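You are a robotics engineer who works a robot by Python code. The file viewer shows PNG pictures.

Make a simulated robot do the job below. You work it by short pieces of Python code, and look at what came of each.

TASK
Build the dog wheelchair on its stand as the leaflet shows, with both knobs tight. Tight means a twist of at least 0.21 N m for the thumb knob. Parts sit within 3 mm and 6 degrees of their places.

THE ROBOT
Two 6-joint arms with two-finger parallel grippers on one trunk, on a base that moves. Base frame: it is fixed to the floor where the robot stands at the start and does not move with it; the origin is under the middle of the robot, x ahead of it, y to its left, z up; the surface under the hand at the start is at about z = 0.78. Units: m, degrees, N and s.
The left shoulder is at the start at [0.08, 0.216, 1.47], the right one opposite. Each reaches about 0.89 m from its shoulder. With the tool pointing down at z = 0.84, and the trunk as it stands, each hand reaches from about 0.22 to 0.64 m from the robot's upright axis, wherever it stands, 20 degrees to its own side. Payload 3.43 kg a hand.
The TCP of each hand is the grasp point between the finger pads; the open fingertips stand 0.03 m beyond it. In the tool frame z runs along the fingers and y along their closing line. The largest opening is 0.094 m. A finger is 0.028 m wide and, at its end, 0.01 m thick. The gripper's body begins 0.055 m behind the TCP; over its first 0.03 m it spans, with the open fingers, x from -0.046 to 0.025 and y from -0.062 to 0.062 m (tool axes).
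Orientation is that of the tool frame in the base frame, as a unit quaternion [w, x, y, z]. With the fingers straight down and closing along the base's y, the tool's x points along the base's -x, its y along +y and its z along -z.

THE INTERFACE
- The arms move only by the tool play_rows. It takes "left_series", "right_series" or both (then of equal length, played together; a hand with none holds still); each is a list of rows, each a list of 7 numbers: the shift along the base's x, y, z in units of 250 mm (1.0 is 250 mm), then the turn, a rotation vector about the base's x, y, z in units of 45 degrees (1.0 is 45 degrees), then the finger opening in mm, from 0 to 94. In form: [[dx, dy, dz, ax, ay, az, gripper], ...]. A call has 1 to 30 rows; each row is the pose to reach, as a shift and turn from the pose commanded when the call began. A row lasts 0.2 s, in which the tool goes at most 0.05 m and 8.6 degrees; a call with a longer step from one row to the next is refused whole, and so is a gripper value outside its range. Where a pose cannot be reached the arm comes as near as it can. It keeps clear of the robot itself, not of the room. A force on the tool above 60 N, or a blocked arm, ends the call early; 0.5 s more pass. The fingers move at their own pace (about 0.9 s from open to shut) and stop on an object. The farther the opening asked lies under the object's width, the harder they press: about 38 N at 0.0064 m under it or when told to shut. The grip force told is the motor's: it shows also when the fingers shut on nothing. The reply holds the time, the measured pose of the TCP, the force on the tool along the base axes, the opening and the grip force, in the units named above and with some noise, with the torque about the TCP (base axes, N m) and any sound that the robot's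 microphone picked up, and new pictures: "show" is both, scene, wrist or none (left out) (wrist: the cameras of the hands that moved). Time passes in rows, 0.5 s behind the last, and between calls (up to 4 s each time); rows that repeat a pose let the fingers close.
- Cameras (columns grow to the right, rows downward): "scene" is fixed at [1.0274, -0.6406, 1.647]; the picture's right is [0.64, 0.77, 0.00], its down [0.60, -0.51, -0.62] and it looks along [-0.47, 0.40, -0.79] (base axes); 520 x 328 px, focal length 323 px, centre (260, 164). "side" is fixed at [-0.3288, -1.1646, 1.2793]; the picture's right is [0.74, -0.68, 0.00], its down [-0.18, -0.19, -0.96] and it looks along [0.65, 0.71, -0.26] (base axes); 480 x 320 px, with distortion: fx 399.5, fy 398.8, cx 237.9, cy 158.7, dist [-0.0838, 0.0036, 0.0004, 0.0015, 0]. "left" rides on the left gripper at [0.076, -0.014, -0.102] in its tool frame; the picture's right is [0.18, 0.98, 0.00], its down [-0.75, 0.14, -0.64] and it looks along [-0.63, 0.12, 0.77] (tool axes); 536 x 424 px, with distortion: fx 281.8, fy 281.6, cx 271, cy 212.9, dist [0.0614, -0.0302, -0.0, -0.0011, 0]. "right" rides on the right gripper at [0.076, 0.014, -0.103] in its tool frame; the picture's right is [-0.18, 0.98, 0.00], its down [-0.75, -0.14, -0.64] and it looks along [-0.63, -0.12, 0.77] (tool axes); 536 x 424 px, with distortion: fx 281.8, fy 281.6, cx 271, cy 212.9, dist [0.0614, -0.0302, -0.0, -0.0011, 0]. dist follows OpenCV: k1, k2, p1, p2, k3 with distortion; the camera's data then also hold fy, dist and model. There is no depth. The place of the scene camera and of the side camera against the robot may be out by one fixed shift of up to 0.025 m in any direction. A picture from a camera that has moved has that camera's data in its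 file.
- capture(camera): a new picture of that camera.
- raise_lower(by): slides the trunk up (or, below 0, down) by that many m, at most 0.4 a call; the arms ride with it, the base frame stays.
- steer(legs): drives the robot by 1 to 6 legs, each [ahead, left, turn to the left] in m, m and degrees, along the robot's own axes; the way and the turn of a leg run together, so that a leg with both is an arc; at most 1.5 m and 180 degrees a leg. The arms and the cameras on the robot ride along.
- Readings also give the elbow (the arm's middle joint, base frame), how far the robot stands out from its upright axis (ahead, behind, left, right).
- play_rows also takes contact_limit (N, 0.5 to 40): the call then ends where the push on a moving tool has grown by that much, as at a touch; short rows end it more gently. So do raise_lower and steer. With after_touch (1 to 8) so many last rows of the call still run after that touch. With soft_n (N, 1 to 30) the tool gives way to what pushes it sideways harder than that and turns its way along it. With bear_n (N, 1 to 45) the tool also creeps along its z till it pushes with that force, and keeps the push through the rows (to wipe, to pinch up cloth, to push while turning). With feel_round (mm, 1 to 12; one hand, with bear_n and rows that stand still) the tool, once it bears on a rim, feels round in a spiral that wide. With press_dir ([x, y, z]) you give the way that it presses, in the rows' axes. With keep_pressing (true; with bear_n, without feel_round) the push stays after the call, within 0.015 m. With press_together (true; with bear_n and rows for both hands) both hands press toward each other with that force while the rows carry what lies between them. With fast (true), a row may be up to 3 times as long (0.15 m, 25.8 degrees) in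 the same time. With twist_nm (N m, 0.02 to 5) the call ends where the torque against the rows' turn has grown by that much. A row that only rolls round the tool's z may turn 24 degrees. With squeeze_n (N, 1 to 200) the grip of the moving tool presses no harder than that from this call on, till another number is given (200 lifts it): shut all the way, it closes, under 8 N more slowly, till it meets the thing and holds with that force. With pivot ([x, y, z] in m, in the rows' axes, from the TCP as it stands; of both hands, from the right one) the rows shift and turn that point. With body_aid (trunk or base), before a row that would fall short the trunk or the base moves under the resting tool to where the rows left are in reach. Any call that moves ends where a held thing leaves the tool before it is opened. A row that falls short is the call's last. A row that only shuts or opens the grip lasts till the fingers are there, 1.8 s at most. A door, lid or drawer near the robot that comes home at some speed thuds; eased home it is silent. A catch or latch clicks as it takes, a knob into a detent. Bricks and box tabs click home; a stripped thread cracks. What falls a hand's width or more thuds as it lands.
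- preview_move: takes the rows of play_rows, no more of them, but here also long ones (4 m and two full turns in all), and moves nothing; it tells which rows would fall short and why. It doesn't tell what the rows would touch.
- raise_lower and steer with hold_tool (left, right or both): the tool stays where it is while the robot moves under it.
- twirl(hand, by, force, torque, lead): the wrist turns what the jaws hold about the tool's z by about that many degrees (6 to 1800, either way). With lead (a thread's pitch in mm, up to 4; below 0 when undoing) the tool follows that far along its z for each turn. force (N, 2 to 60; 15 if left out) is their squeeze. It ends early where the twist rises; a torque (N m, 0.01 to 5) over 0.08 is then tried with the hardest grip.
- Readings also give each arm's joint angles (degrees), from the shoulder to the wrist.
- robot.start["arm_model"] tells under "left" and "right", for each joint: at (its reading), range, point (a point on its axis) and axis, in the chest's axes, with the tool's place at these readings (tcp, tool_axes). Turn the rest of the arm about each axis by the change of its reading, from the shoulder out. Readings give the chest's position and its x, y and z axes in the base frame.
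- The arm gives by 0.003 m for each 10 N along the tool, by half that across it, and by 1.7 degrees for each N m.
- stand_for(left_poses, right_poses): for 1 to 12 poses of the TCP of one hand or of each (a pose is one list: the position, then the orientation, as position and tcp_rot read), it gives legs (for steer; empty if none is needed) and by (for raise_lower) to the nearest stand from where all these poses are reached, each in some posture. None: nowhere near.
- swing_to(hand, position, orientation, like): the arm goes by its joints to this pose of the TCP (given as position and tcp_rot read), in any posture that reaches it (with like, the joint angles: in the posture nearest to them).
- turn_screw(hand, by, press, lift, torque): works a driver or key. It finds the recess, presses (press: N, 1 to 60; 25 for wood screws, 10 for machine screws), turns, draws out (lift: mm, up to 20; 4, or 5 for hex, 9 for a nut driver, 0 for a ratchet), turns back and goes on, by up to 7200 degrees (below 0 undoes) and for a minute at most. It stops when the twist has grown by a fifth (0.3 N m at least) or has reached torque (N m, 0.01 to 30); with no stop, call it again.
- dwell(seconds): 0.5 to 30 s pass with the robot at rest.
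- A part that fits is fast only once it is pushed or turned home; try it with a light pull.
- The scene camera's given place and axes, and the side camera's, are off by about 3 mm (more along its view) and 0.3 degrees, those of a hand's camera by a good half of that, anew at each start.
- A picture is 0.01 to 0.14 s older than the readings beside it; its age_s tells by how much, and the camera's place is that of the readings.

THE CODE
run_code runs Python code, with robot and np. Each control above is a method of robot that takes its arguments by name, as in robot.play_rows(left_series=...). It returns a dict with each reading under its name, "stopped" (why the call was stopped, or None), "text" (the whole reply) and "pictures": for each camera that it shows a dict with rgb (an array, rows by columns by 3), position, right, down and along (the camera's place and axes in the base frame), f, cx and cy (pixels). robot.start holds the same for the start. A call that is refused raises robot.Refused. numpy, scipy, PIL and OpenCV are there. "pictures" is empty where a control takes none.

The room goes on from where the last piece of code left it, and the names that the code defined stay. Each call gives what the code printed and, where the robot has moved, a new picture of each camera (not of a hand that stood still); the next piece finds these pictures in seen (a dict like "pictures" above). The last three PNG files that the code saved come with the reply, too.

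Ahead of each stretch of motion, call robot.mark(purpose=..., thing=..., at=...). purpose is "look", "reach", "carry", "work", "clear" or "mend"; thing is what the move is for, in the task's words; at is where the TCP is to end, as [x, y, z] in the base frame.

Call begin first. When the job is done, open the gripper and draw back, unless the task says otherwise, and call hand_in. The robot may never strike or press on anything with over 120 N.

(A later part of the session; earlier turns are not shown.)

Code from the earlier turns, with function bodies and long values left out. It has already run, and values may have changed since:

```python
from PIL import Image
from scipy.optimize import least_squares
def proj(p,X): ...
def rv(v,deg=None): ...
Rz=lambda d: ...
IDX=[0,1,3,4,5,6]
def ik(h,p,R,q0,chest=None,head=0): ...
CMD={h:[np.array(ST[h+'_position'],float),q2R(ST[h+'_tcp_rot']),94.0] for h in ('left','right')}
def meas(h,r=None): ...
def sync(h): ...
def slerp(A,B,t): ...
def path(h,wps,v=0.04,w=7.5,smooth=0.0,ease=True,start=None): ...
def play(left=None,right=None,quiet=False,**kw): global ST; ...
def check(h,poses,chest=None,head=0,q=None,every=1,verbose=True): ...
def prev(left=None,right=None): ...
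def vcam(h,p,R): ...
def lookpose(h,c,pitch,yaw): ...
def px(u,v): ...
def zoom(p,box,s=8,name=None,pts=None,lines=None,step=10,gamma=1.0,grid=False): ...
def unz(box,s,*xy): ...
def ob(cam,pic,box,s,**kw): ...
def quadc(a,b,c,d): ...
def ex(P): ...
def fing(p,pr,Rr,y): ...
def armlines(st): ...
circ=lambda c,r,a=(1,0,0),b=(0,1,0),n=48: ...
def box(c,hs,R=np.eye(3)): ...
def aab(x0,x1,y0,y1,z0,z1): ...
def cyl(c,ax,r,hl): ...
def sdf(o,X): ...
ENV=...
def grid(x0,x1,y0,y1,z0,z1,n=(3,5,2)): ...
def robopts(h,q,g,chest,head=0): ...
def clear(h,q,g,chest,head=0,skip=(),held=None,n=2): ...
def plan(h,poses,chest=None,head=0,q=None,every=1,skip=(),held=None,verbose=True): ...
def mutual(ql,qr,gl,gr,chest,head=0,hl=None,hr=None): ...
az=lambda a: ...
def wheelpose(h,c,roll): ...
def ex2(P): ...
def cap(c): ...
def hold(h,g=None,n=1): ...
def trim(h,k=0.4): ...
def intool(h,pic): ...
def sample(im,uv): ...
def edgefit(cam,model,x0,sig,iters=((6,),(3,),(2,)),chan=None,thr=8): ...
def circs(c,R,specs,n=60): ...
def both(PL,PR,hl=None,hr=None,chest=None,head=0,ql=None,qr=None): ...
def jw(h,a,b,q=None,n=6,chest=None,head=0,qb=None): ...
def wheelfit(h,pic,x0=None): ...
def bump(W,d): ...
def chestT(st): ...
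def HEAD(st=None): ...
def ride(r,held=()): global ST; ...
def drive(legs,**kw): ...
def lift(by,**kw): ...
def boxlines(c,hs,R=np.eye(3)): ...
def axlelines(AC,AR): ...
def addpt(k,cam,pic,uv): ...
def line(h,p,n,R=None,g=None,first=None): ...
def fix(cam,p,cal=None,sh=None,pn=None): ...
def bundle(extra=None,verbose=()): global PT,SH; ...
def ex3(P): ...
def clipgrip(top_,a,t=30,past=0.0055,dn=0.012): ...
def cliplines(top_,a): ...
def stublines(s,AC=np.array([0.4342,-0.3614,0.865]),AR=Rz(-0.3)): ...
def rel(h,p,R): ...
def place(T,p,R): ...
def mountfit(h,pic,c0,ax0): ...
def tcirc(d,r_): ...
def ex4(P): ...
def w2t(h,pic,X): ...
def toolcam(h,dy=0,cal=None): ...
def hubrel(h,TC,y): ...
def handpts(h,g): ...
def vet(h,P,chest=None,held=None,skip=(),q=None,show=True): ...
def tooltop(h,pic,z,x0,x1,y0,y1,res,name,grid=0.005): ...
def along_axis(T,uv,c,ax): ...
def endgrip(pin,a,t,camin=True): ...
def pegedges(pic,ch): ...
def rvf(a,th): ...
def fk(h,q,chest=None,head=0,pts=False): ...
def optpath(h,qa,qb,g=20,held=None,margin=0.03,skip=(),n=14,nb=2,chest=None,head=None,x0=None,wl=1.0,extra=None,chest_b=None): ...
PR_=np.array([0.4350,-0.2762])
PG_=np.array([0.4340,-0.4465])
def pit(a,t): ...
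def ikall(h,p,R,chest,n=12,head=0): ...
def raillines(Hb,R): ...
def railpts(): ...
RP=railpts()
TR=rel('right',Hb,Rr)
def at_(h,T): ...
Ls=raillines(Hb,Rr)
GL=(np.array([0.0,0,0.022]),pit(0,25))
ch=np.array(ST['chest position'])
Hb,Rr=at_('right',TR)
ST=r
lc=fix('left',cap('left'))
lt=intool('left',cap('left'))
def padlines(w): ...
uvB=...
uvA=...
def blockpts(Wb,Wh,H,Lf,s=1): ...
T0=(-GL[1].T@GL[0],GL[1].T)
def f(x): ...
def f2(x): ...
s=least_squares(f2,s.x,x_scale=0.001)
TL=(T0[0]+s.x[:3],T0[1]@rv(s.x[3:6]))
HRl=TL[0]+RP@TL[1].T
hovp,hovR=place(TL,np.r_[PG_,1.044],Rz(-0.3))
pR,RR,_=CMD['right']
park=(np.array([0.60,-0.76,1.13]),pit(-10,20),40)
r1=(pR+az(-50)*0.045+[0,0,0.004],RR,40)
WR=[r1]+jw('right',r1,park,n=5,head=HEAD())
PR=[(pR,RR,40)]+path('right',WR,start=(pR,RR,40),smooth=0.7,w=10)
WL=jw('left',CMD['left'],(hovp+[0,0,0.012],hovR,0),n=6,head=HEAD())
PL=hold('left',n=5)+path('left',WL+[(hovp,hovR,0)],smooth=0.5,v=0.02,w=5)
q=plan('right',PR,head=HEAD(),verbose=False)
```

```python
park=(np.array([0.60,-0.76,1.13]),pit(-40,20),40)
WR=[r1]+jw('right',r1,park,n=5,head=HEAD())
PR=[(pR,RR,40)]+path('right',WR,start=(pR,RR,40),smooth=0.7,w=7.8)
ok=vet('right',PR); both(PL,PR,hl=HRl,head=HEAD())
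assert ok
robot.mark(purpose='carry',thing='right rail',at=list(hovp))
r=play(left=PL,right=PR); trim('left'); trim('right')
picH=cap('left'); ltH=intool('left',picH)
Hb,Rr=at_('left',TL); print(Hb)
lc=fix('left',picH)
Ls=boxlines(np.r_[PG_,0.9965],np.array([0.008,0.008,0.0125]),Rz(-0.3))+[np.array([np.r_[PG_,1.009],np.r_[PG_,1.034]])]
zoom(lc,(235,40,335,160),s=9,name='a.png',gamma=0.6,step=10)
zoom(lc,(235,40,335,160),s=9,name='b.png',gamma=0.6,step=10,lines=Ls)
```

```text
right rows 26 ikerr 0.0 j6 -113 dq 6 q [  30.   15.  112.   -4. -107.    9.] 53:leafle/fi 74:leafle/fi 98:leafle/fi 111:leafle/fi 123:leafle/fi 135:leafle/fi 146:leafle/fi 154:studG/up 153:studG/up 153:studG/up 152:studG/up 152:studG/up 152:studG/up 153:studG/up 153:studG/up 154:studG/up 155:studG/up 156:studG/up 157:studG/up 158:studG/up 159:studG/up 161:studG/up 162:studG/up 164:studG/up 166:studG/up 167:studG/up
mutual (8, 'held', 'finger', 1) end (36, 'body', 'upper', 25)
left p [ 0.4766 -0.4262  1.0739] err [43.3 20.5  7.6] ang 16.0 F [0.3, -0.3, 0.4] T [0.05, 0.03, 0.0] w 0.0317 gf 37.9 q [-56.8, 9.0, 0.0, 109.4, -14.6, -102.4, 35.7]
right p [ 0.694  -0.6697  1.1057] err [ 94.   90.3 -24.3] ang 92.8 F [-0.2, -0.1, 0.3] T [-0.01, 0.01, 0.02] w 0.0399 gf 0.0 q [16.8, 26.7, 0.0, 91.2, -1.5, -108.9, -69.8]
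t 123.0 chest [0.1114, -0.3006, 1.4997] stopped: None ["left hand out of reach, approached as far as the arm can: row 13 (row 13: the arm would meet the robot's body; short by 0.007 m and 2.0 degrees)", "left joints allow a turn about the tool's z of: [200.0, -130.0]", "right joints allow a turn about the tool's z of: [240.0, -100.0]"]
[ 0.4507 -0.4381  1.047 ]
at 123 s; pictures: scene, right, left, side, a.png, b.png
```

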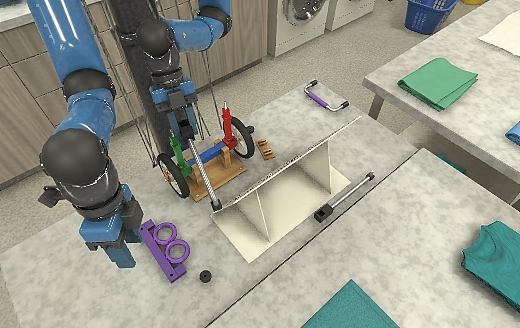

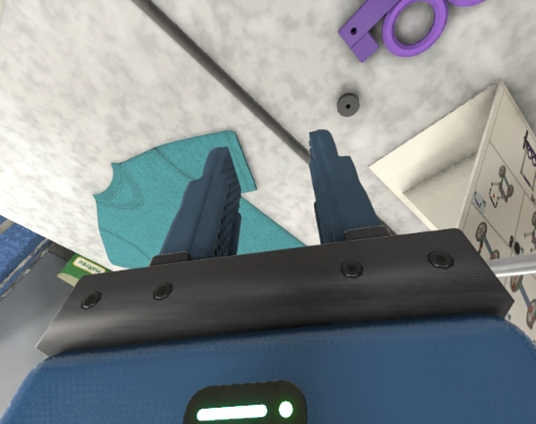

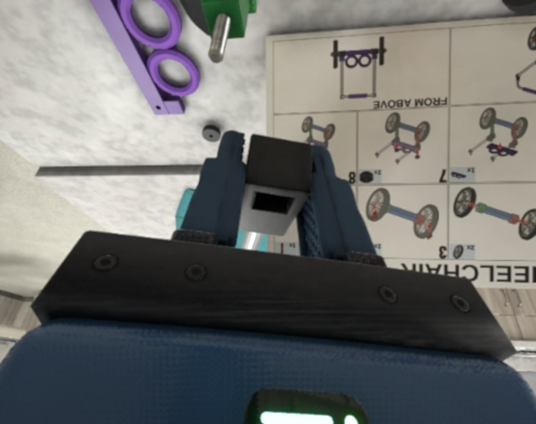

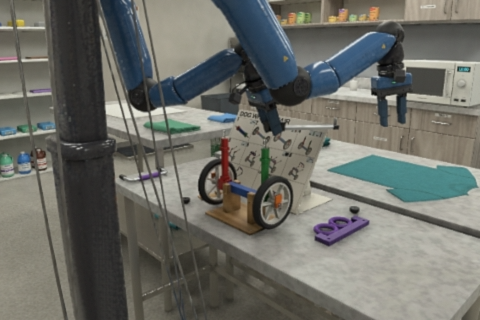

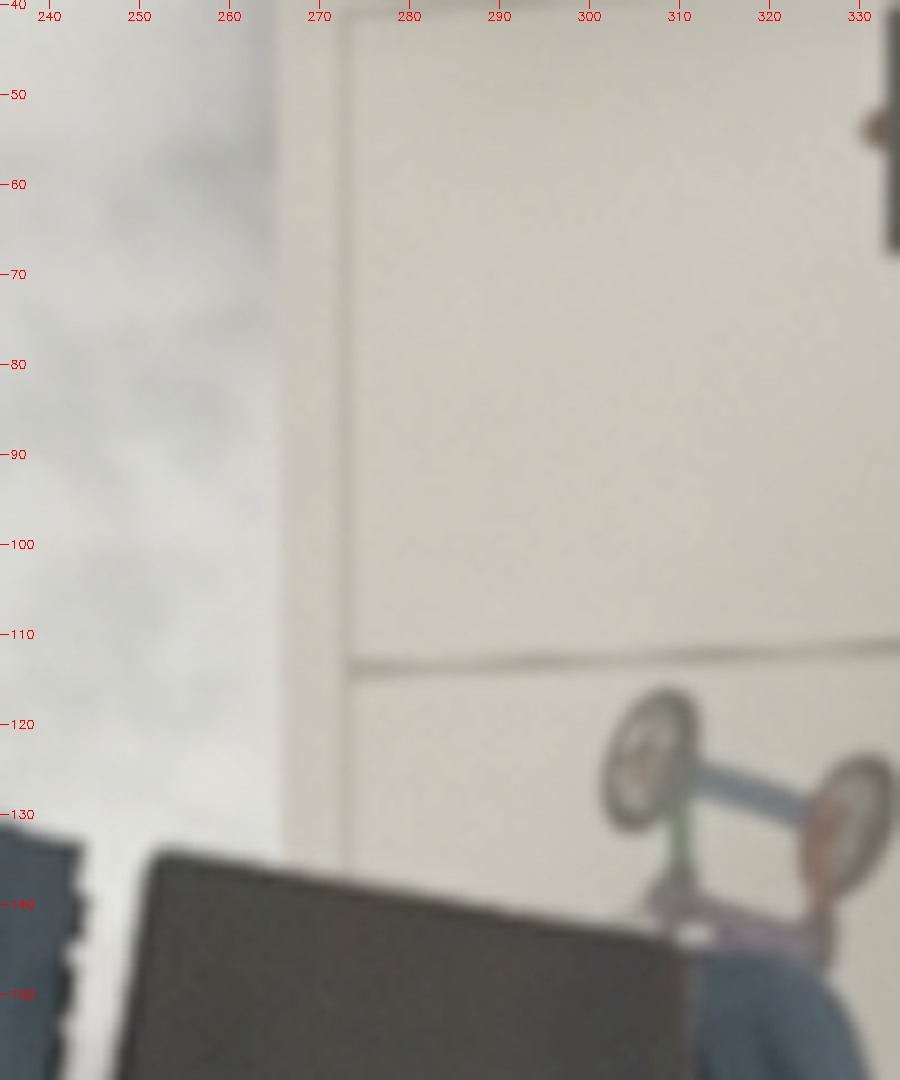

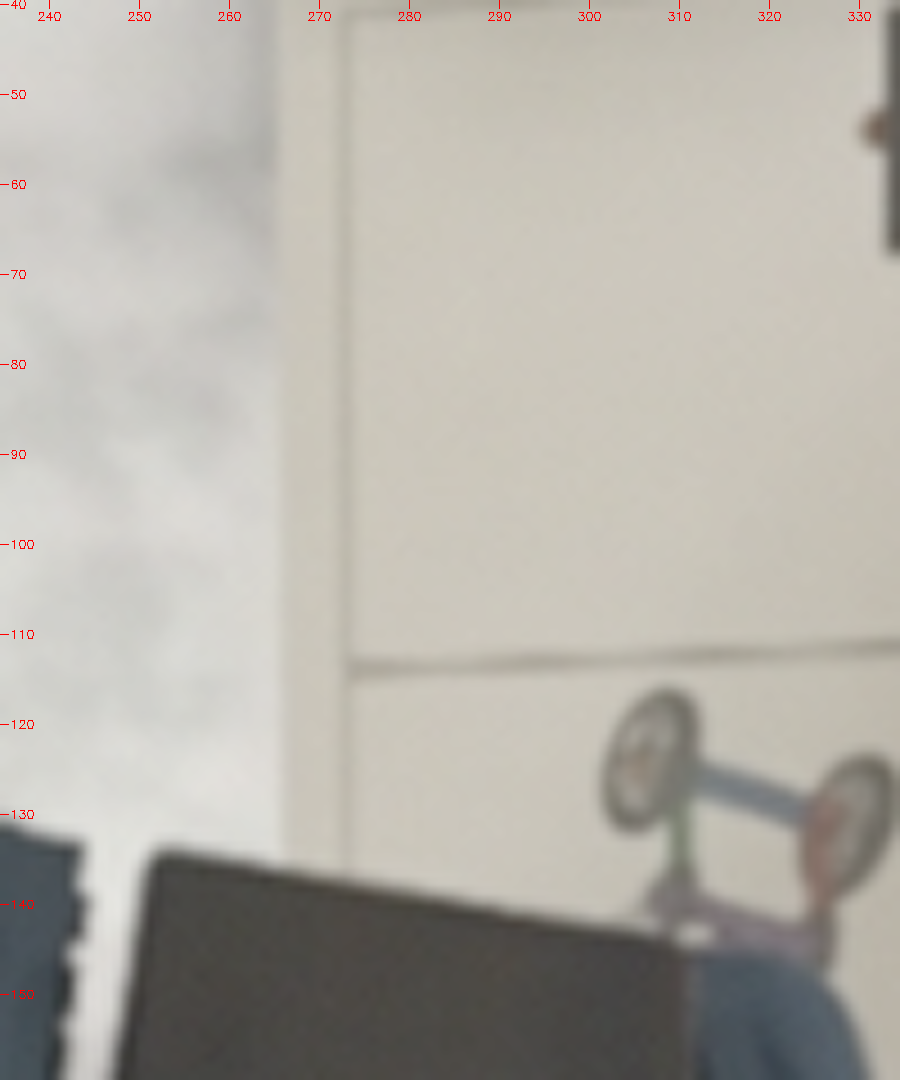

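```python
sync('left'); sync('right'); CMD['right'][2]=40; CMD['left'][2]=0
print(ST['text'][-900:])
print(ST['left_elbow'],ST['right_elbow'])
print(mutual(ST['left_joint angles'],ST['right_joint angles'],32,40,np.array(ST['chest position']),HEAD()))
PL=path('left',[(hovp+[0,0,0.008],hovR,0),(hovp,hovR,0)],v=0.02,w=5)
prev(left=PL)
PR=path('right',jw('right',CMD['right'],park,n=4,head=HEAD()),w=7.8)
prev(left=hold('left',n=len(PR))+PL,right=PR+[PR[-1]]*len(PL));
```

```text
09.4, -14.6, -102.4, 35.7]
left_elbow: [0.2419, -0.1597, 1.1484]
left hand out of reach, approached as far as the arm can: row 13 (row 13: the arm would meet the robot's body; short by 0.007 m and 2.0 degrees)
right_position: [0.694, -0.6697, 1.1057]
right_tcp_rot: [0.049, -0.442, 0.894, -0.063]
right_ft_force: [-0.2, -0.1, 0.3]
right_wrist_torque: [-0.01, 0.01, 0.02]
right_grip_width: 0.0399
right_grasp_force: 0.0
right_joint angles: [16.8, 26.7, 0.0, 91.2, -1.5, -108.9, -69.8]
right_elbow: [0.3792, -0.5735, 1.1943]
left joints allow a turn about the tool's z of: [200.0, -130.0]
right joints allow a turn about the tool's z of: [240.0, -100.0]
trunk travel left (down, up): [-0.832, 0.008]
robot x, y, heading: [0.112, -0.3006, 0.1]
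stands out: [0.627, 0.357, 0.36, 0.441]
chest position: [0.1114, -0.3006, 1.4997]
chest axes: [[1.0, 0.0036, 0.0], [-0.0036, 1.0, 0.0002], [0.0, -0.0002, 1.0]]
[0.2419, -0.1597, 1.1484] [0.3792, -0.5735, 1.1943]
(48, 'body', 'upper')
left hand would fall short: row 1, 2, 3, 4, 5 (row 1: the arm would meet the robot's body; short by 0.008 m and 3.0 degrees; no clear posture reaches the last pose from here; it does with the base -0.1 m ahead and 0.0 to the left; it does with the tool turned by [-27.0, 0.0, -13.0] degrees about the base axes; with body_aid the robot looks for a place from which the rows are in reach)
left hand would fall short: row 14, 15, 16, 17, 18 (row 14: the arm would meet the robot's body; short by 0.008 m and 3.0 degrees; no clear posture reaches the last pose from here; it does with the base -0.1 m ahead and 0.0 to the left; it does with the tool turned by [-27.0, 0.0, -13.0] degrees about the base axes; with body_aid the robot looks for a place from which the rows are in reach)
at 123 s; pictures: scene, side
```

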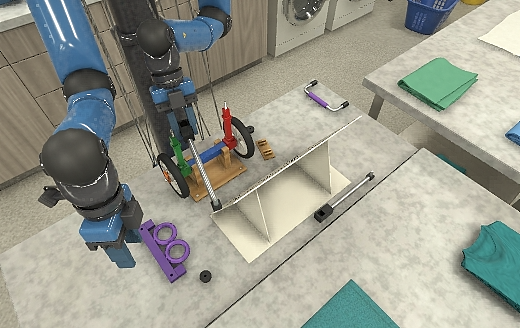

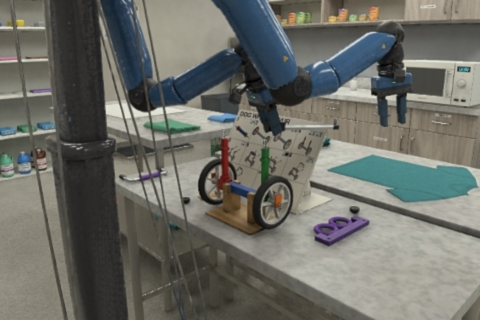

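```python
hovp,hovR=place(TL,np.r_[PR_,1.044],Rz(-0.3))
PL=path('left',[(CMD['left'][0]+[0,0.02,0.004],CMD['left'][1],0),(hovp+[0.01,-0.02,0.010],hovR,0),(hovp,hovR,0)],v=0.025,w=4,smooth=1)
vet('left',[(p,R,32) for p,R,g in PL],held=HRl)
prev(left=PL+[(hovp-[0,0,0.03],hovR,0),(hovp-[0,0,0.062],hovR,0)])
for t in(25,):
    P=[park,(np.r_[PG_,1.09],pit(0,t),40),(np.r_[PG_,1.066],pit(0,t),40),(np.r_[PG_,1.004],pit(0,t),40)]
    plan('right',P,head=HEAD()); prev(left=[(hovp+[0.1,0.25,0.05],hovR,0)]*4,right=P)
```

```text
left rows 8 ikerr 0.0 j6 -104 dq 4 q [ -51.  -14.  131.  -20. -100.   44.] 8:leafle/he 4:leafle/he 8:leafle/he 14:leafle/he 20:leafle/he 12:studR/fi 7:studR/fi 13:studR/fi
every row is in reach
r 0 [ 0.6  -0.76  1.13] [  30   15  112   -4 -107    9]  [(166, 'studG', 'upper'), (172, 'upG', 'upper')]
r 1 [ 0.434 -0.446  1.09 ] [-24 -26 144 -10 -95  21]  [(29, 'studG', 'finger'), (49, 'upG', 'finger')]
r 2 [ 0.434 -0.446  1.066] [-24 -28 141 -10 -90  22]  [(17, 'studG', 'finger'), (26, 'upG', 'finger')]
r 3 [ 0.434 -0.446  1.004] [-24 -30 131 -10 -78  24]  [(9, 'upG', 'finger'), (17, 'studG', 'finger')]
every row is in reach
at 123 s; pictures: scene, side
```

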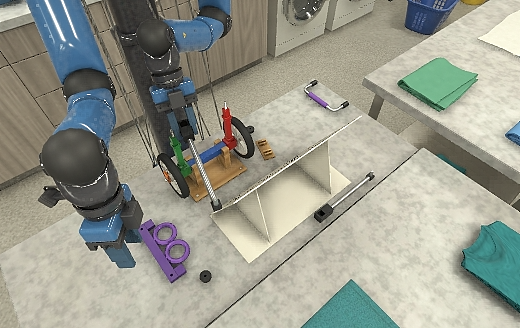

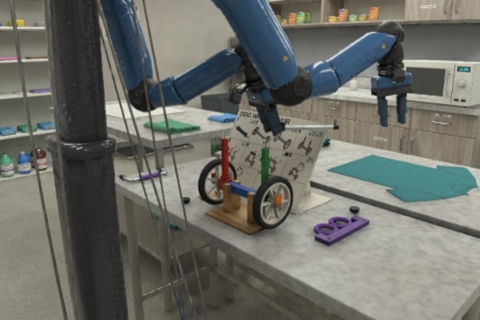

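```python
p,R,_=CMD['left']
PL=path('left',[(p+[-0.022,0.03,0.014],slerp(R,hovR,0.15),0),(hovp+[0.006,-0.035,0.018],slerp(R,hovR,0.9),0),(hovp+[0,0,0.006],hovR,0),(hovp,hovR,0)],v=0.025,w=4,smooth=0.8)
ok=vet('left',[(p,R,32) for p,R,g in PL],held=HRl)
r=prev(left=PL)
assert ok and 'every row' in r['text']
robot.mark(purpose='carry',thing='first rail',at=list(hovp))
r=play(left=PL); trim('left')
picH=cap('left'); ltH=intool('left',picH)
Hb,Rr=at_('left',TL); print(Hb)
lc=fix('left',picH)
Ls=boxlines(np.r_[PR_,0.9965],np.array([0.008,0.008,0.0125]),Rz(-0.3))+[np.array([np.r_[PR_,1.009],np.r_[PR_,1.034]])]
zoom(lc,(240,40,340,160),s=9,name='a.png',gamma=0.6,step=10)
zoom(lc,(240,40,340,160),s=9,name='b.png',gamma=0.6,step=10,lines=Ls)
```

```text
left rows 8 ikerr 0.0 j6 -106 dq 5 q [ -51.  -14.  131.  -20. -100.   44.] 10:leafle/he 20:leafle/he 26:leafle/he 29:leafle/he 28:studR/fi 14:studR/fi 10:studR/fi 13:studR/fi
left hand would fall short: row 1, 2, 3 (row 1: the arm would meet the robot's body; short by 0.009 m and 1.0 degrees; another posture of the arm reaches the last pose; with body_aid the robot looks for a place from which the rows are in reach)
Traceback (most recent call last):
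  File "code102", line 5, in <module>
    assert ok and 'every row' in r['text']
           ^^^^^^^^^^^^^^^^^^^^^^^^^^^^^^^
AssertionError
at 123 s; pictures: scene, side
```

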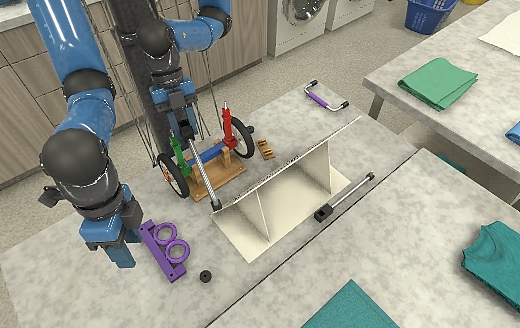

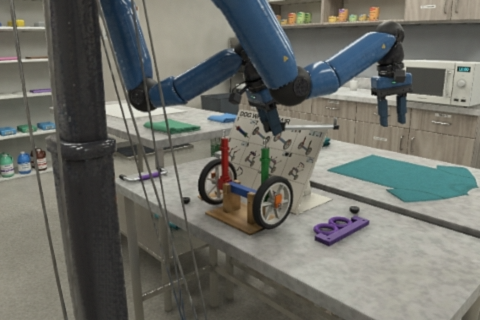

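```python
PL=path('left',[(p+[0,0.025,0.018],R,0),(p+[-0.008,0.07,0.02],slerp(R,hovR,0.4),0),(hovp+[0.008,-0.025,0.018],slerp(R,hovR,0.9),0),(hovp+[0,0,0.006],hovR,0),(hovp,hovR,0)],v=0.025,w=4,smooth=0.8)
ok=vet('left',[(p_,R_,32) for p_,R_,g in PL],held=HRl)
r=prev(left=PL)
assert ok and 'every row' in r['text']
robot.mark(purpose='carry',thing='first rail',at=list(hovp))
r=play(left=PL); trim('left')
picH=cap('left'); ltH=intool('left',picH)
Hb,Rr=at_('left',TL); print(Hb)
lc=fix('left',picH)
Ls=boxlines(np.r_[PR_,0.9965],np.array([0.008,0.008,0.0125]),Rz(-0.3))+[np.array([np.r_[PR_,1.009],np.r_[PR_,1.034]])]
zoom(lc,(240,40,340,160),s=9,name='a.png',gamma=0.6,step=10)
zoom(lc,(240,40,340,160),s=9,name='b.png',gamma=0.6,step=10,lines=Ls)
```

```text
left rows 8 ikerr 0.0 j6 -106 dq 4 q [ -51.  -14.  131.  -20. -100.   44.] 10:leafle/he 8:leafle/he 14:leafle/he 19:leafle/he 26:leafle/he 17:studR/fi 11:studR/fi 13:studR/fi
every row is in reach
left p [ 0.4328 -0.2769  1.0657] err [-1.5 -0.5 -0.6] ang 0.4 F [-0.6, 0.6, -0.1] T [-0.03, 0.08, 0.01] w 0.0317 gf 38.2 q [-51.3, -13.8, 0.0, 131.1, -19.9, -100.4, 44.0]
t 125.1 chest [0.1114, -0.2999, 1.4994] stopped: None ["left joints allow a turn about the tool's z of: [210.0, -120.0]"]
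[ 0.4344 -0.2763  1.0437]
at 125 s; pictures: scene, left, side, a.png, b.png
```

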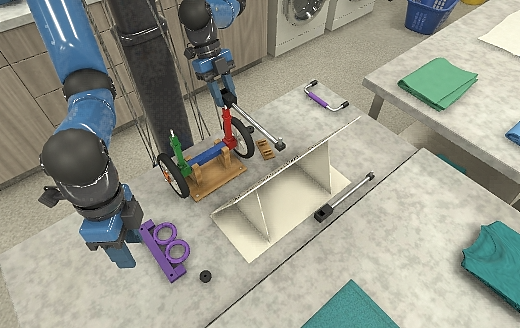

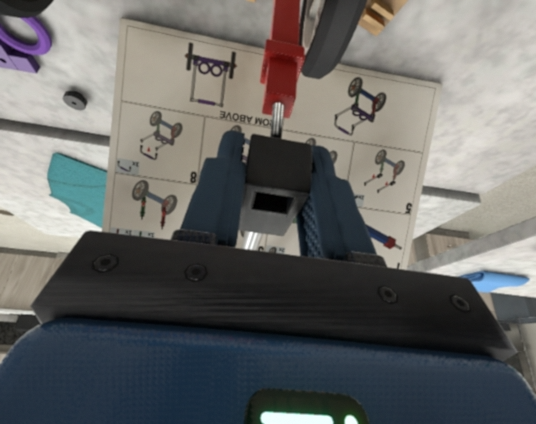

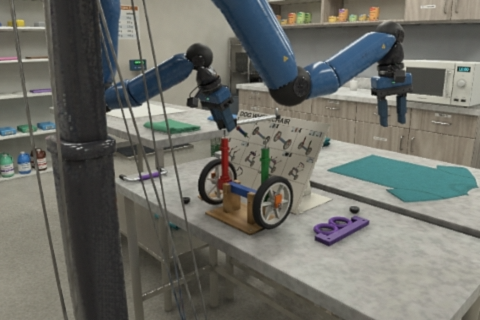

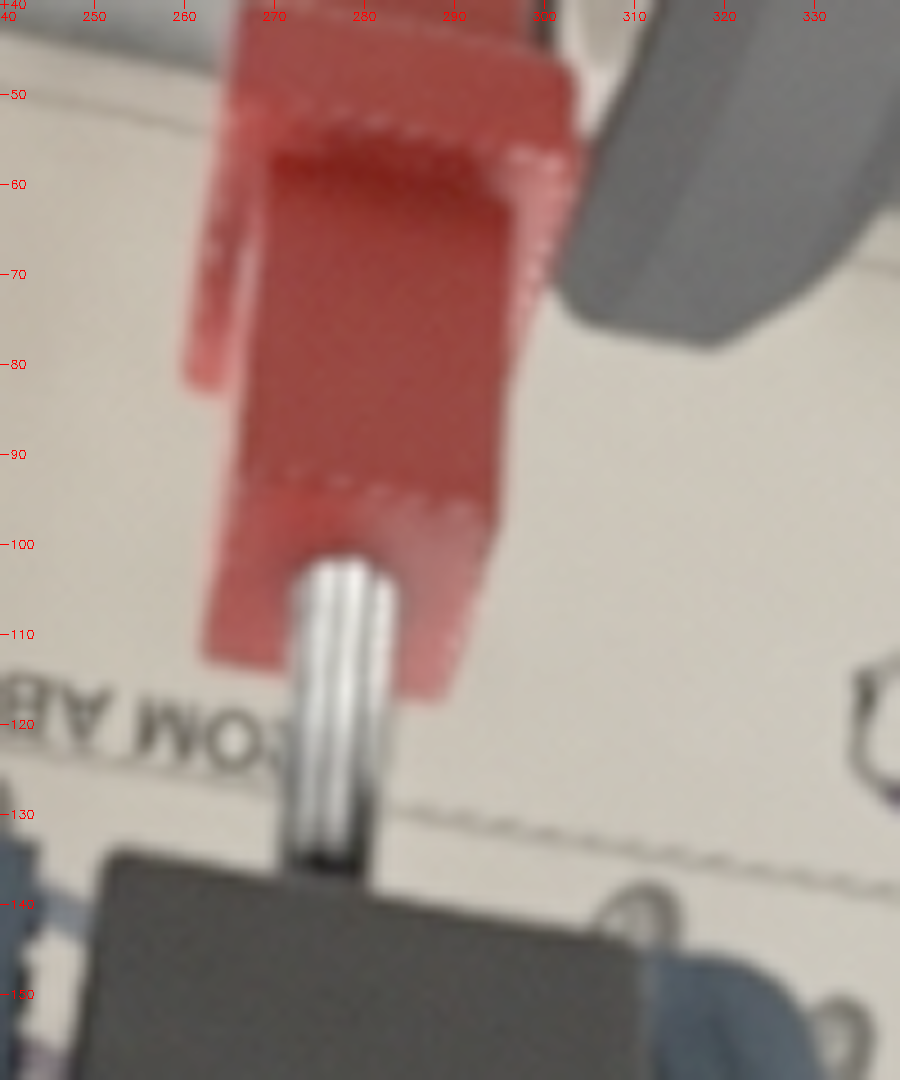

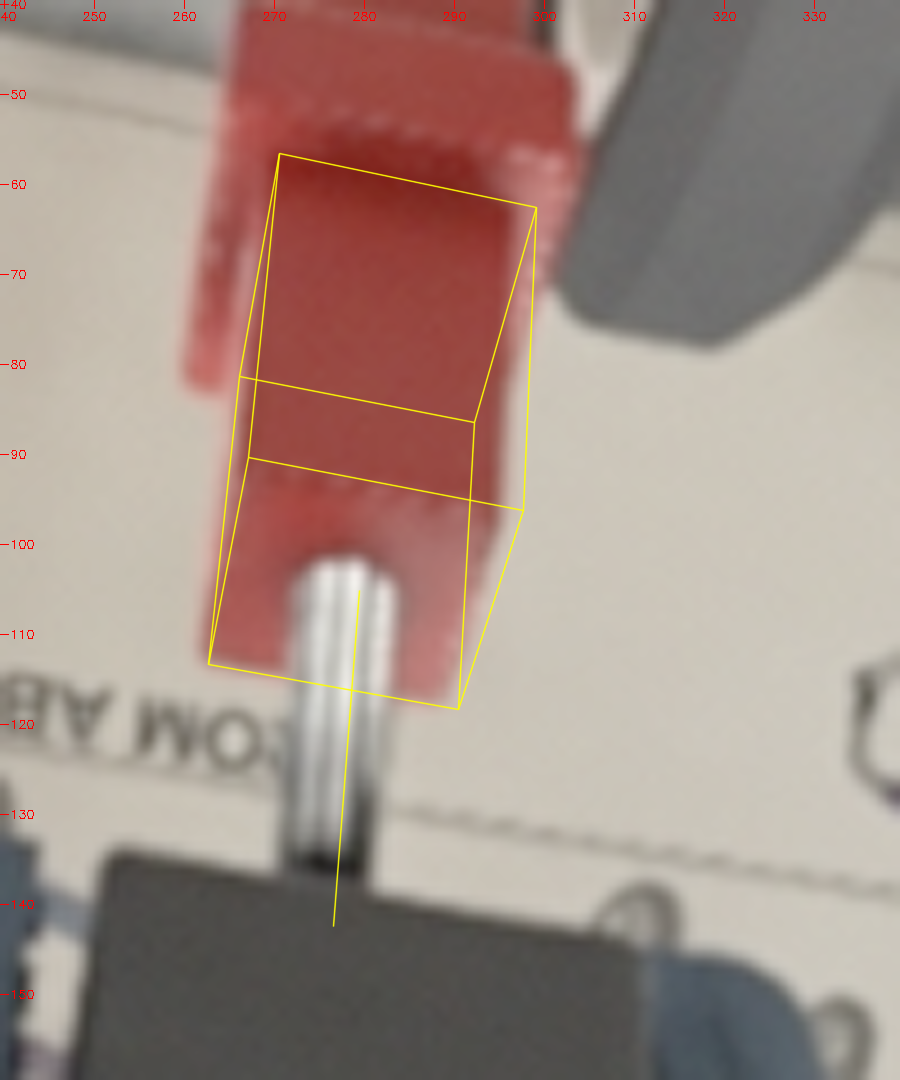

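```python
uvP=np.array([(265.8,91.7),(294.7,97.0),(289,117.8),(261.7,112.8),(269.5,56),(296.7,61.4),(264.2,50.3),(303.8,57.7),(259.6,82.6)])
def postpts(w,h,c):
    a=w/2;b=c/2
    return np.array([(-a,-a,0),(-a,a,0),(a,a,0),(a,-a,0),(-a,-a,-h),(-a,a,-h),(-b,-b,-h),(-b,b,-h),(b,-b,-h)])
for w in(0.015,0.0155,0.016):
    def f(x):
        X=x[:3]+postpts(w,x[3],x[4])@rv(x[5:8]).T
        return np.r_[(proj(ltH,TL[0]+X@TL[1].T)-uvP).ravel(),x[5:8]/0.01*0.4]
    s=least_squares(f,[0,0,-0.035,0.025,0.022,0,0,0],x_scale=0.001)
    print(w,np.round(s.x[:5]*1000,2),np.round(np.degrees(s.x[5:]),2),np.round(s.fun,1))
sc=fix('scene',seen['scene']); sd=fix('side',seen['side'])
Ls=raillines(Hb,Rr)+boxlines(np.r_[PR_,0.9965],np.array([0.008,0.008,0.0125]),Rz(-0.3))+[np.array([np.r_[PR_,1.009],np.r_[PR_,1.034]])]
Image.fromarray(np.hstack([zoom(sc,(212,85,247,125),s=16,gamma=0.6,step=5),zoom(sc,(212,85,247,125),s=16,gamma=0.6,step=5,lines=Ls)])).save('a.png')
Image.fromarray(np.hstack([zoom(sd,(210,113,245,153),s=16,gamma=0.6,step=5),zoom(sd,(210,113,245,153),s=16,gamma=0.6,step=5,lines=Ls)])).save('b.png')
```

```text
0.015 [ -0.94  -1.44 -32.    25.31  21.  ] [-0.39  0.55  0.38] [-0.  -0.2  0.2 -0.1 -0.5  0.   0.2  0.3 -0.1  0.1 -0.   0.2  0.4 -0.5 -0.3 -0.   0.1  0.3 -0.3  0.4  0.3]
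0.0155 [  2.78  -0.98 -35.83  26.16  21.7 ] [-0.39  0.55  0.38] [-0.  -0.2  0.2 -0.1 -0.5  0.   0.2  0.3 -0.1  0.1 -0.   0.2  0.4 -0.5 -0.3 -0.   0.1  0.3 -0.3  0.4  0.3]
0.016 [  6.5   -0.52 -39.67  27.    22.4 ] [-0.39  0.55  0.38] [-0.  -0.2  0.2 -0.1 -0.5  0.   0.2  0.3 -0.1  0.1 -0.   0.2  0.4 -0.5 -0.3 -0.   0.1  0.3 -0.3  0.4  0.3]
at 125 s; pictures: a.png, b.png
```

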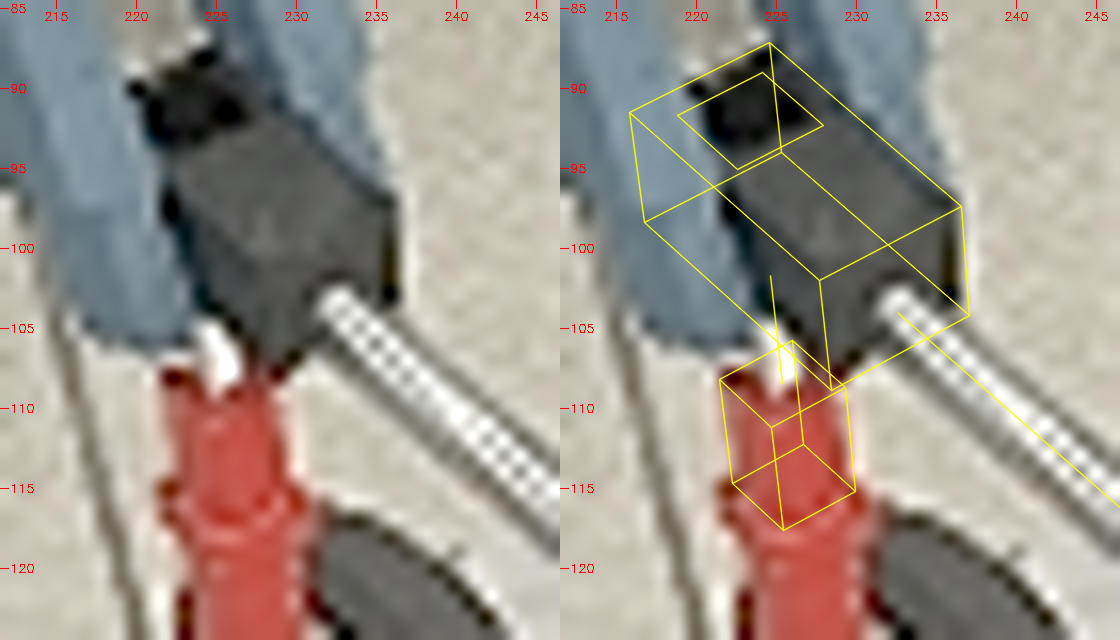

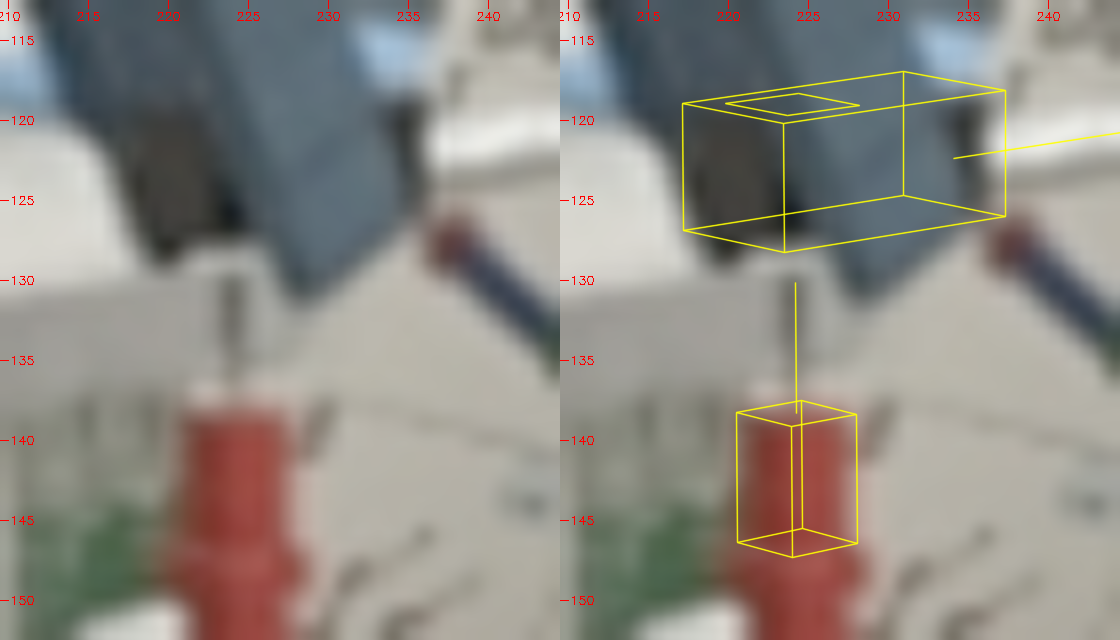

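```python
p,R,_=CMD['left']; s_=np.array([0.0019,-0.0009,0])
P=[(p+s_+[0,0,-d],R,0) for d in np.linspace(0.004,0.064,16)]
robot.mark(purpose='work',thing='first rail',at=list(P[-1][0]))
r=play(left=P,contact_limit=5)
m=meas('left'); print('block bottom',m[0]+m[1]@TL[0])
pic=cap('left'); lt=intool('left',pic)
zoom(lt,(235,80,335,240),s=6,name='a.png',gamma=0.6,step=10)
```

```text
left p [ 0.4356 -0.277   1.0081] err [0.  0.5 6. ] ang 0.1 F [0.1, 0.8, 0.7] T [0.0, 0.08, 0.0] w 0.0317 gf 38.3 q [-51.1, -16.3, 0.0, 122.3, -19.5, -89.3, 47.8]
t 128.9 chest [0.1113, -0.2997, 1.4994] stopped: stopped in row 16 (left hand): the force on the tool changed by as much as was asked; the commanded pose now lies on the row's line, as far along as the tool got ["left joints allow a turn about the tool's z of: [220.0, -120.0]", "stopped in row 16 (left hand): the force on the tool changed by as much as was asked; the commanded pose now lies on the row's line, as far along as the tool got"]
block bottom [ 0.4363 -0.2767  0.9858]
at 129 s; pictures: scene, left, side, a.png
```

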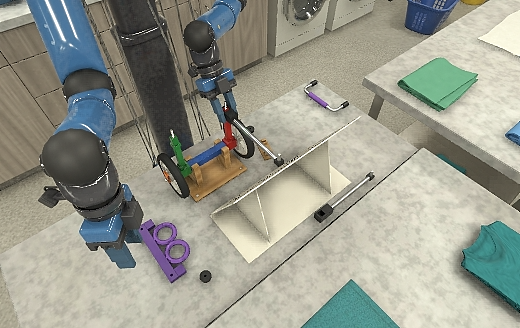

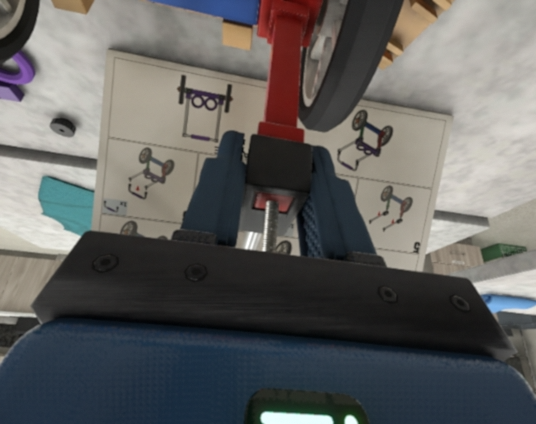

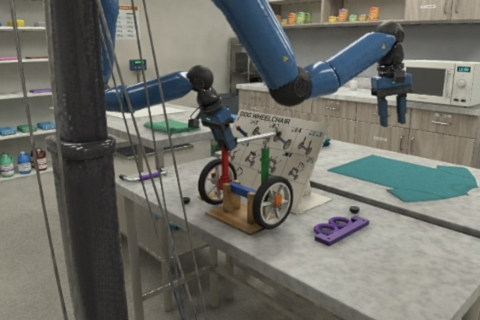

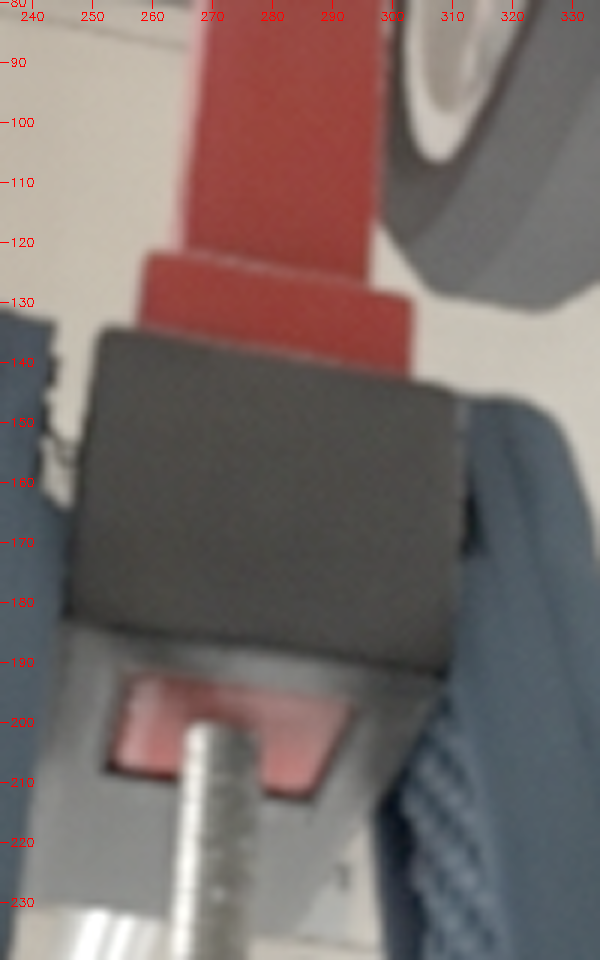

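```python
ENV['rail1']=aab(0.421,0.675,-0.29,-0.262,0.975,1.01); ENV['pin1']=cyl([0.665,-0.277,1.005],[0,0,1],0.005,0.015)
print(PT['pin'])
ch=np.array(ST['chest position'])
for cz in(1.31,1.28,1.25):
  for t in(0,3,6,9):
    g=endgrip(PT['pin'],89.2,t,False); c=np.r_[ch[:2],cz]
    q,e=ik('left',g[0],g[1],[10,45,0,40,0,-85,100],c,HEAD())
    q2,e2=ik('left',g[0]+[0,0,1.09-0.811-(1.505-cz)],g[1],q,c,HEAD())
    print(cz,t,np.round(g[0],4),np.round(q[IDX]),round(e),clear('left',q,28,c,HEAD(),skip=('railL','table')),np.round(q2[IDX]),round(e2),clear('left',q2,28,c,HEAD(),skip=('railL','table')),clear('right',ST['right_joint angles'],40,c,HEAD(),n=1))
```

```text
[0.7835 0.0229 0.8145]
1.31 0 [0.7835 0.0229 0.8115] [ 22.  50.   2.  65. -38. 172.] 178 [(-27, 'far', 'finger'), (88, 'leaflet', 'fore')] [ 26.  60.   2.  53. -60. 172.] 206 [(-2, 'far', 'finger'), (55, 'lefttable', 'body')] [(51, 'wheelR', 'upper')]
1.31 3 [0.7835 0.0244 0.8122] [ 23.  51.   2.  65. -42. 172.] 176 [(-22, 'far', 'finger'), (86, 'lefttable', 'body')] [ 26.  60.   2.  53. -62. 172.] 204 [(1, 'far', 'finger'), (53, 'lefttable', 'body')] [(51, 'wheelR', 'upper')]
1.31 6 [0.7835 0.026  0.8128] [ 24.  51.   2.  64. -45. 172.] 174 [(-19, 'far', 'finger'), (82, 'lefttable', 'body')] [ 27.  60.   2.  53. -64. 172.] 201 [(3, 'far', 'finger'), (52, 'lefttable', 'body')] [(51, 'wheelR', 'upper')]
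1.31 9 [0.7836 0.0275 0.8133] [ 25.  51.   2.  64. -47. 172.] 173 [(-18, 'far', 'finger'), (79, 'lefttable', 'body')] [ 27.  60.   2.  54. -65. 172.] 198 [(5, 'far', 'finger'), (51, 'lefttable', 'body')] [(51, 'wheelR', 'upper')]
1.28 0 [0.7835 0.0229 0.8115] [ 24.  54.   2.  60. -47. 172.] 189 [(-28, 'far', 'finger'), (79, 'lefttable', 'body')] [ 26.  60.   2.  53. -60. 172.] 206 [(-20, 'far', 'finger'), (55, 'lefttable', 'body')] [(34, 'wheelR', 'upper')]
1.28 3 [0.7835 0.0244 0.8122] [ 25.  54.   2.  60. -50. 172.] 186 [(-24, 'far', 'finger'), (76, 'lefttable', 'body')] [ 26.  60.   2.  53. -62. 172.] 204 [(-16, 'far', 'finger'), (53, 'lefttable', 'body')] [(34, 'wheelR', 'upper')]
1.28 6 [0.7835 0.026  0.8128] [ 25.  54.   2.  60. -52. 172.] 184 [(-20, 'far', 'finger'), (74, 'lefttable', 'body')] [ 27.  60.   2.  53. -64. 172.] 201 [(-11, 'far', 'finger'), (52, 'lefttable', 'body')] [(34, 'wheelR', 'upper')]
1.28 9 [0.7836 0.0275 0.8133] [ 26.  54.   2.  60. -54. 172.] 182 [(-21, 'far', 'finger'), (72, 'lefttable', 'body')] [ 27.  60.   2.  54. -65. 172.] 198 [(-7, 'far', 'finger'), (51, 'lefttable', 'body')] [(34, 'wheelR', 'upper')]
1.25 0 [0.7835 0.0229 0.8115] [ 25.  57.   2.  56. -54. 172.] 199 [(-27, 'far', 'finger'), (70, 'lefttable', 'body')] [ 26.  60.   2.  53. -60. 172.] 206 [(-28, 'far', 'finger'), (56, 'lefttable', 'body')] [(24, 'wheelR', 'upper')]
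1.25 3 [0.7835 0.0244 0.8122] [ 26.  57.   2.  56. -57. 172.] 196 [(-24, 'far', 'finger'), (66, 'lefttable', 'fore')] [ 26.  60.   2.  53. -62. 172.] 204 [(-25, 'far', 'finger'), (54, 'lefttable', 'body')] [(24, 'wheelR', 'upper')]
1.25 6 [0.7835 0.026  0.8128] [ 26.  57.   2.  56. -59. 172.] 194 [(-22, 'far', 'finger'), (61, 'lefttable', 'fore')] [ 27.  60.   2.  53. -64. 172.] 201 [(-26, 'far', 'finger'), (52, 'lefttable', 'fore')] [(24, 'wheelR', 'upper')]
1.25 9 [0.7836 0.0275 0.8133] [ 27.  57.   2.  56. -61. 172.] 191 [(-21, 'far', 'finger'), (57, 'lefttable', 'fore')] [ 27.  60.   2.  54. -65. 172.] 198 [(-21, 'far', 'finger'), (49, 'lefttable', 'fore')] [(24, 'wheelR', 'upper')]
at 129 s; pictures: none, as the robot has not moved
```

```python
for cz in(1.32,1.30):
  for t in(0,3,6,9):
    g=endgrip(PT['pin'],89.2,t,True); c=np.r_[ch[:2],cz]
    q,e=ik('left',g[0],g[1],[10,45,0,40,0,-85,80],c,HEAD())
    q2,e2=ik('left',g[0]+[0,0,1.09-0.811-(1.505-cz)],g[1],q,c,HEAD())
    print(cz,t,np.round(g[0],4),np.round(q[IDX]),round(e),clear('left',q,28,c,HEAD(),skip=('railL','table')),np.round(q2[IDX]),round(e2),clear('left',q2,28,c,HEAD(),skip=('railL','table')),clear('right',ST['right_joint angles'],40,c,HEAD(),n=1))
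sc=fix('scene',seen['scene'])
Rl=Rz(89.2); Hl=np.array([0.7835,0.0229,0.78])-0.23*Rl[:,0]
zoom(sc,(305,160,385,230),s=11,name='a.png',lines=raillines(Hl,Rl),gamma=0.6)
```

```text
1.32 0 [0.7835 0.0229 0.8115] [ 10.  49.  31.  -0. -80.  79.] 0 [(1, 'leaflet', 'fore'), (8, 'far', 'finger')] [  10.   45.   55.   -0. -100.   79.] 0 [(25, 'leaflet', 'fore'), (80, 'far', 'finger')] [(57, 'wheelR', 'upper')]
1.32 3 [0.7835 0.0244 0.8122] [ 11.  50.  29.   3. -79.  77.] 0 [(8, 'far', 'finger'), (11, 'leaflet', 'fore')] [  11.   46.   54.    3. -100.   78.] 0 [(33, 'leaflet', 'fore'), (80, 'far', 'finger')] [(57, 'wheelR', 'upper')]
1.32 6 [0.7835 0.026  0.8128] [ 12.  52.  26.   6. -79.  75.] 0 [(8, 'far', 'finger'), (22, 'leaflet', 'fore')] [  12.   47.   52.    6. -100.   78.] 0 [(41, 'leaflet', 'fore'), (80, 'far', 'finger')] [(57, 'wheelR', 'upper')]
1.32 9 [0.7836 0.0275 0.8133] [ 13.  54.  20.   9. -77.  73.] 0 [(8, 'far', 'finger'), (32, 'leaflet', 'fore')] [  13.   47.   51.    9. -100.   77.] 0 [(49, 'leaflet', 'fore'), (80, 'far', 'finger')] [(57, 'wheelR', 'upper')]
1.3 0 [0.7835 0.0229 0.8115] [ 10.  47.  39.  -0. -85.  79.] 0 [(0, 'leaflet', 'fore'), (8, 'far', 'finger')] [  10.   45.   55.   -0. -100.   79.] 0 [(13, 'leaflet', 'fore'), (60, 'far', 'finger')] [(45, 'wheelR', 'upper')]
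1.3 3 [0.7835 0.0244 0.8122] [ 11.  48.  37.   3. -85.  78.] 0 [(8, 'far', 'finger'), (10, 'leaflet', 'fore')] [  11.   46.   54.    3. -100.   78.] 0 [(21, 'leaflet', 'fore'), (60, 'far', 'finger')] [(45, 'wheelR', 'upper')]
1.3 6 [0.7835 0.026  0.8128] [ 12.  49.  35.   6. -85.  76.] 0 [(8, 'far', 'finger'), (20, 'leaflet', 'fore')] [  12.   47.   52.    6. -100.   78.] 0 [(30, 'leaflet', 'fore'), (60, 'far', 'finger')] [(45, 'wheelR', 'upper')]
1.3 9 [0.7836 0.0275 0.8133] [ 13.  50.  32.   9. -85.  75.] 0 [(8, 'far', 'finger'), (31, 'leaflet', 'fore')] [  13.   47.   51.    9. -100.   77.] 0 [(39, 'leaflet', 'fore'), (60, 'far', 'finger')] [(45, 'wheelR', 'upper')]
at 129 s; pictures: a.png
```

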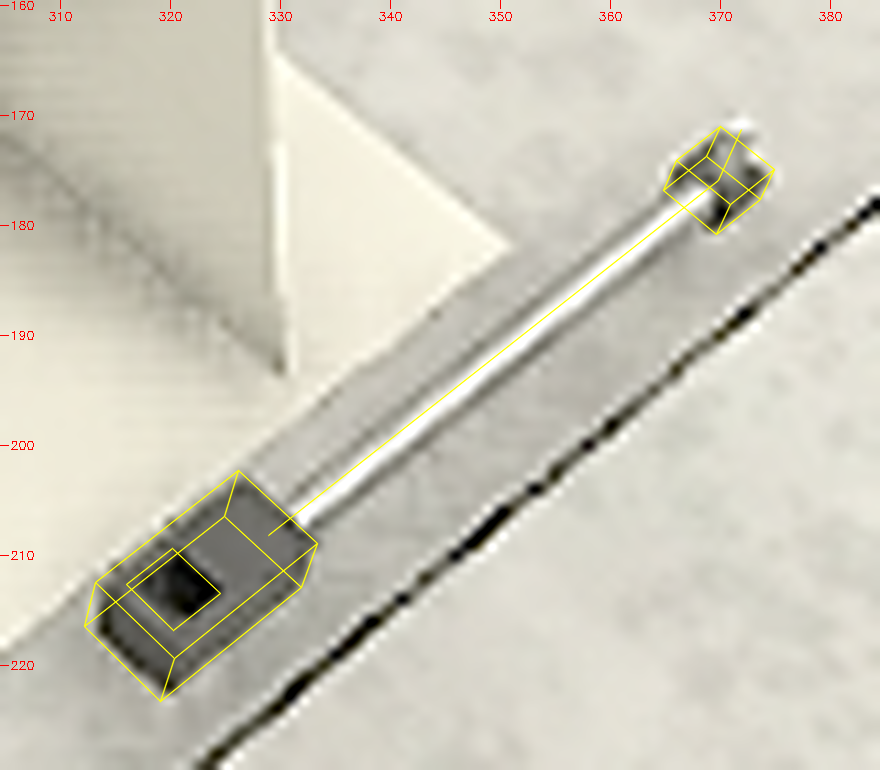

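```python
gE=endgrip(PT['pin'],89.2,8,True)
p,R,_=CMD['left']
a=(p+[-0.012,0,0.062],R,44)
b=(gE[0]+[0,0,0.19+0.045],gE[1],30)
qa,_=ik('left',a[0],a[1],ST['left_joint angles'],ch,HEAD()); qb,e=ik('left',b[0],b[1],[13,47,0,51,9,-100,77],ch,HEAD()); print(qa,qb,e)
W=optpath('left',qa,qb,g=40,margin=0.035,n=12)
W=[(w[0],w[1],44-14*(i+1)/len(W)) for i,w in enumerate(W)]
PL=[(p,R,44)]+path('left',[a]+W,start=(p,R,44),smooth=0.7)
for w in W: print(np.round(w[0],3))
vet('left',PL); r=prev(left=PL)
q=plan('left',PL,head=HEAD(),verbose=False)
for dz in np.linspace(0,0.19,5): print(clear('left',q,30,ch-[0,0,dz],HEAD()),clear('right',ST['right_joint angles'],40,ch-[0,0,dz],HEAD()))
```

```text
[ -53.2307  -14.5987    0.      132.5024  -20.4413 -101.4021   45.5428] [ 13.0024  47.3369   0.      43.8888   7.7695 -93.1549  76.2937] 6.354689504419632e-13
opt cost 136 min clear [ 18  43  73  98 114  86  60  46  43  35  36  45  54] [ 11.  -2.  23. -10. -12.  -3.   2.  -5.   6.   3.   6.  11.]
[ 0.465 -0.252  1.091]
[ 0.504 -0.221  1.109]
[ 0.542 -0.188  1.121]
[ 0.579 -0.156  1.126]
[ 0.617 -0.125  1.127]
[ 0.655 -0.097  1.125]
[ 0.691 -0.072  1.123]
[ 0.722 -0.049  1.118]
[ 0.746 -0.028  1.109]
[ 0.765 -0.008  1.093]
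[0.777 0.01  1.071]
[0.784 0.027 1.048]
left rows 21 ikerr 0.0 j6 -111 dq 12 q [ 13.  47.  44.   8. -93.  76.] 7:rail1/fi 7:rail1/fi 18:studR/fi 18:studR/fi 35:studR/fi 57:rail1/fi 67:rail1/fi 81:rail1/fi 97:rail1/fi 115:rail1/fi 99:leafle/fi 77:leafle/fi 57:leafle/fi 45:leafle/fi 40:leafle/fi 33:leafle/fi 35:leafle/fi 42:leafle/fi 50:leafle/fi 55:leafle/fi 57:leafle/fi
every row is in reach
[(57, 'leaflet', 'finger'), (149, 'strut1', 'finger')] [(152, 'studG', 'upper'), (165, 'upG', 'upper')]
[(48, 'leaflet', 'body'), (143, 'strut1', 'finger')] [(118, 'studG', 'upper'), (127, 'upG', 'upper')]
[(49, 'leaflet', 'body'), (122, 'railL', 'finger')] [(92, 'studG', 'upper'), (95, 'upG', 'upper')]
[(52, 'leaflet', 'fore'), (74, 'railL', 'finger')] [(73, 'upG', 'upper'), (79, 'studG', 'upper')]
[(27, 'railL', 'finger'), (31, 'leaflet', 'fore')] [(50, 'wheelR', 'upper'), (66, 'upG', 'upper')]
at 129 s; pictures: scene, side
```

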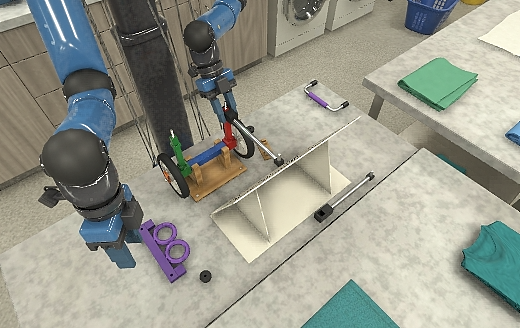

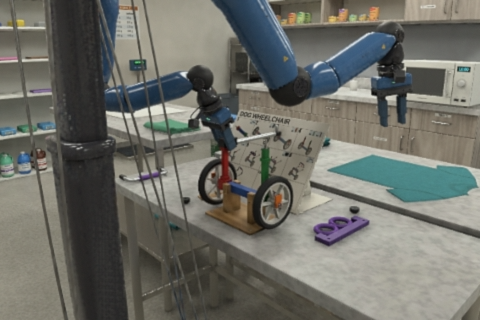

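```python
robot.mark(purpose='clear',thing='first rail',at=list(a[0]))
b4=cap('side'); b4s=cap('scene')
r=play(left=PL[:1])
sd=cap('side'); sc=cap('scene')
Image.fromarray(np.hstack([zoom(b4,(190,110,310,240),s=5,gamma=0.7,step=20),zoom(sd,(190,110,310,240),s=5,gamma=0.7,step=20)])).save('a.png')
Image.fromarray(np.hstack([zoom(b4s,(150,90,300,210),s=4,gamma=0.7,step=20),zoom(sc,(150,90,300,210),s=4,gamma=0.7,step=20)])).save('b.png')
```

```text
left p [ 0.4356 -0.2771  1.0078] err [ 0.  -0.1 -0.3] ang 0.0 F [-0.2, -1.0, -0.4] T [-0.01, 0.01, -0.04] w 0.0436 gf 0.1 q [-51.1, -16.3, 0.0, 122.2, -19.5, -89.2, 47.8]
t 129.8 chest [0.1111, -0.2997, 1.4994] stopped: None ["left joints allow a turn about the tool's z of: [220.0, -120.0]"]
at 130 s; pictures: scene, left, side, a.png, b.png
```

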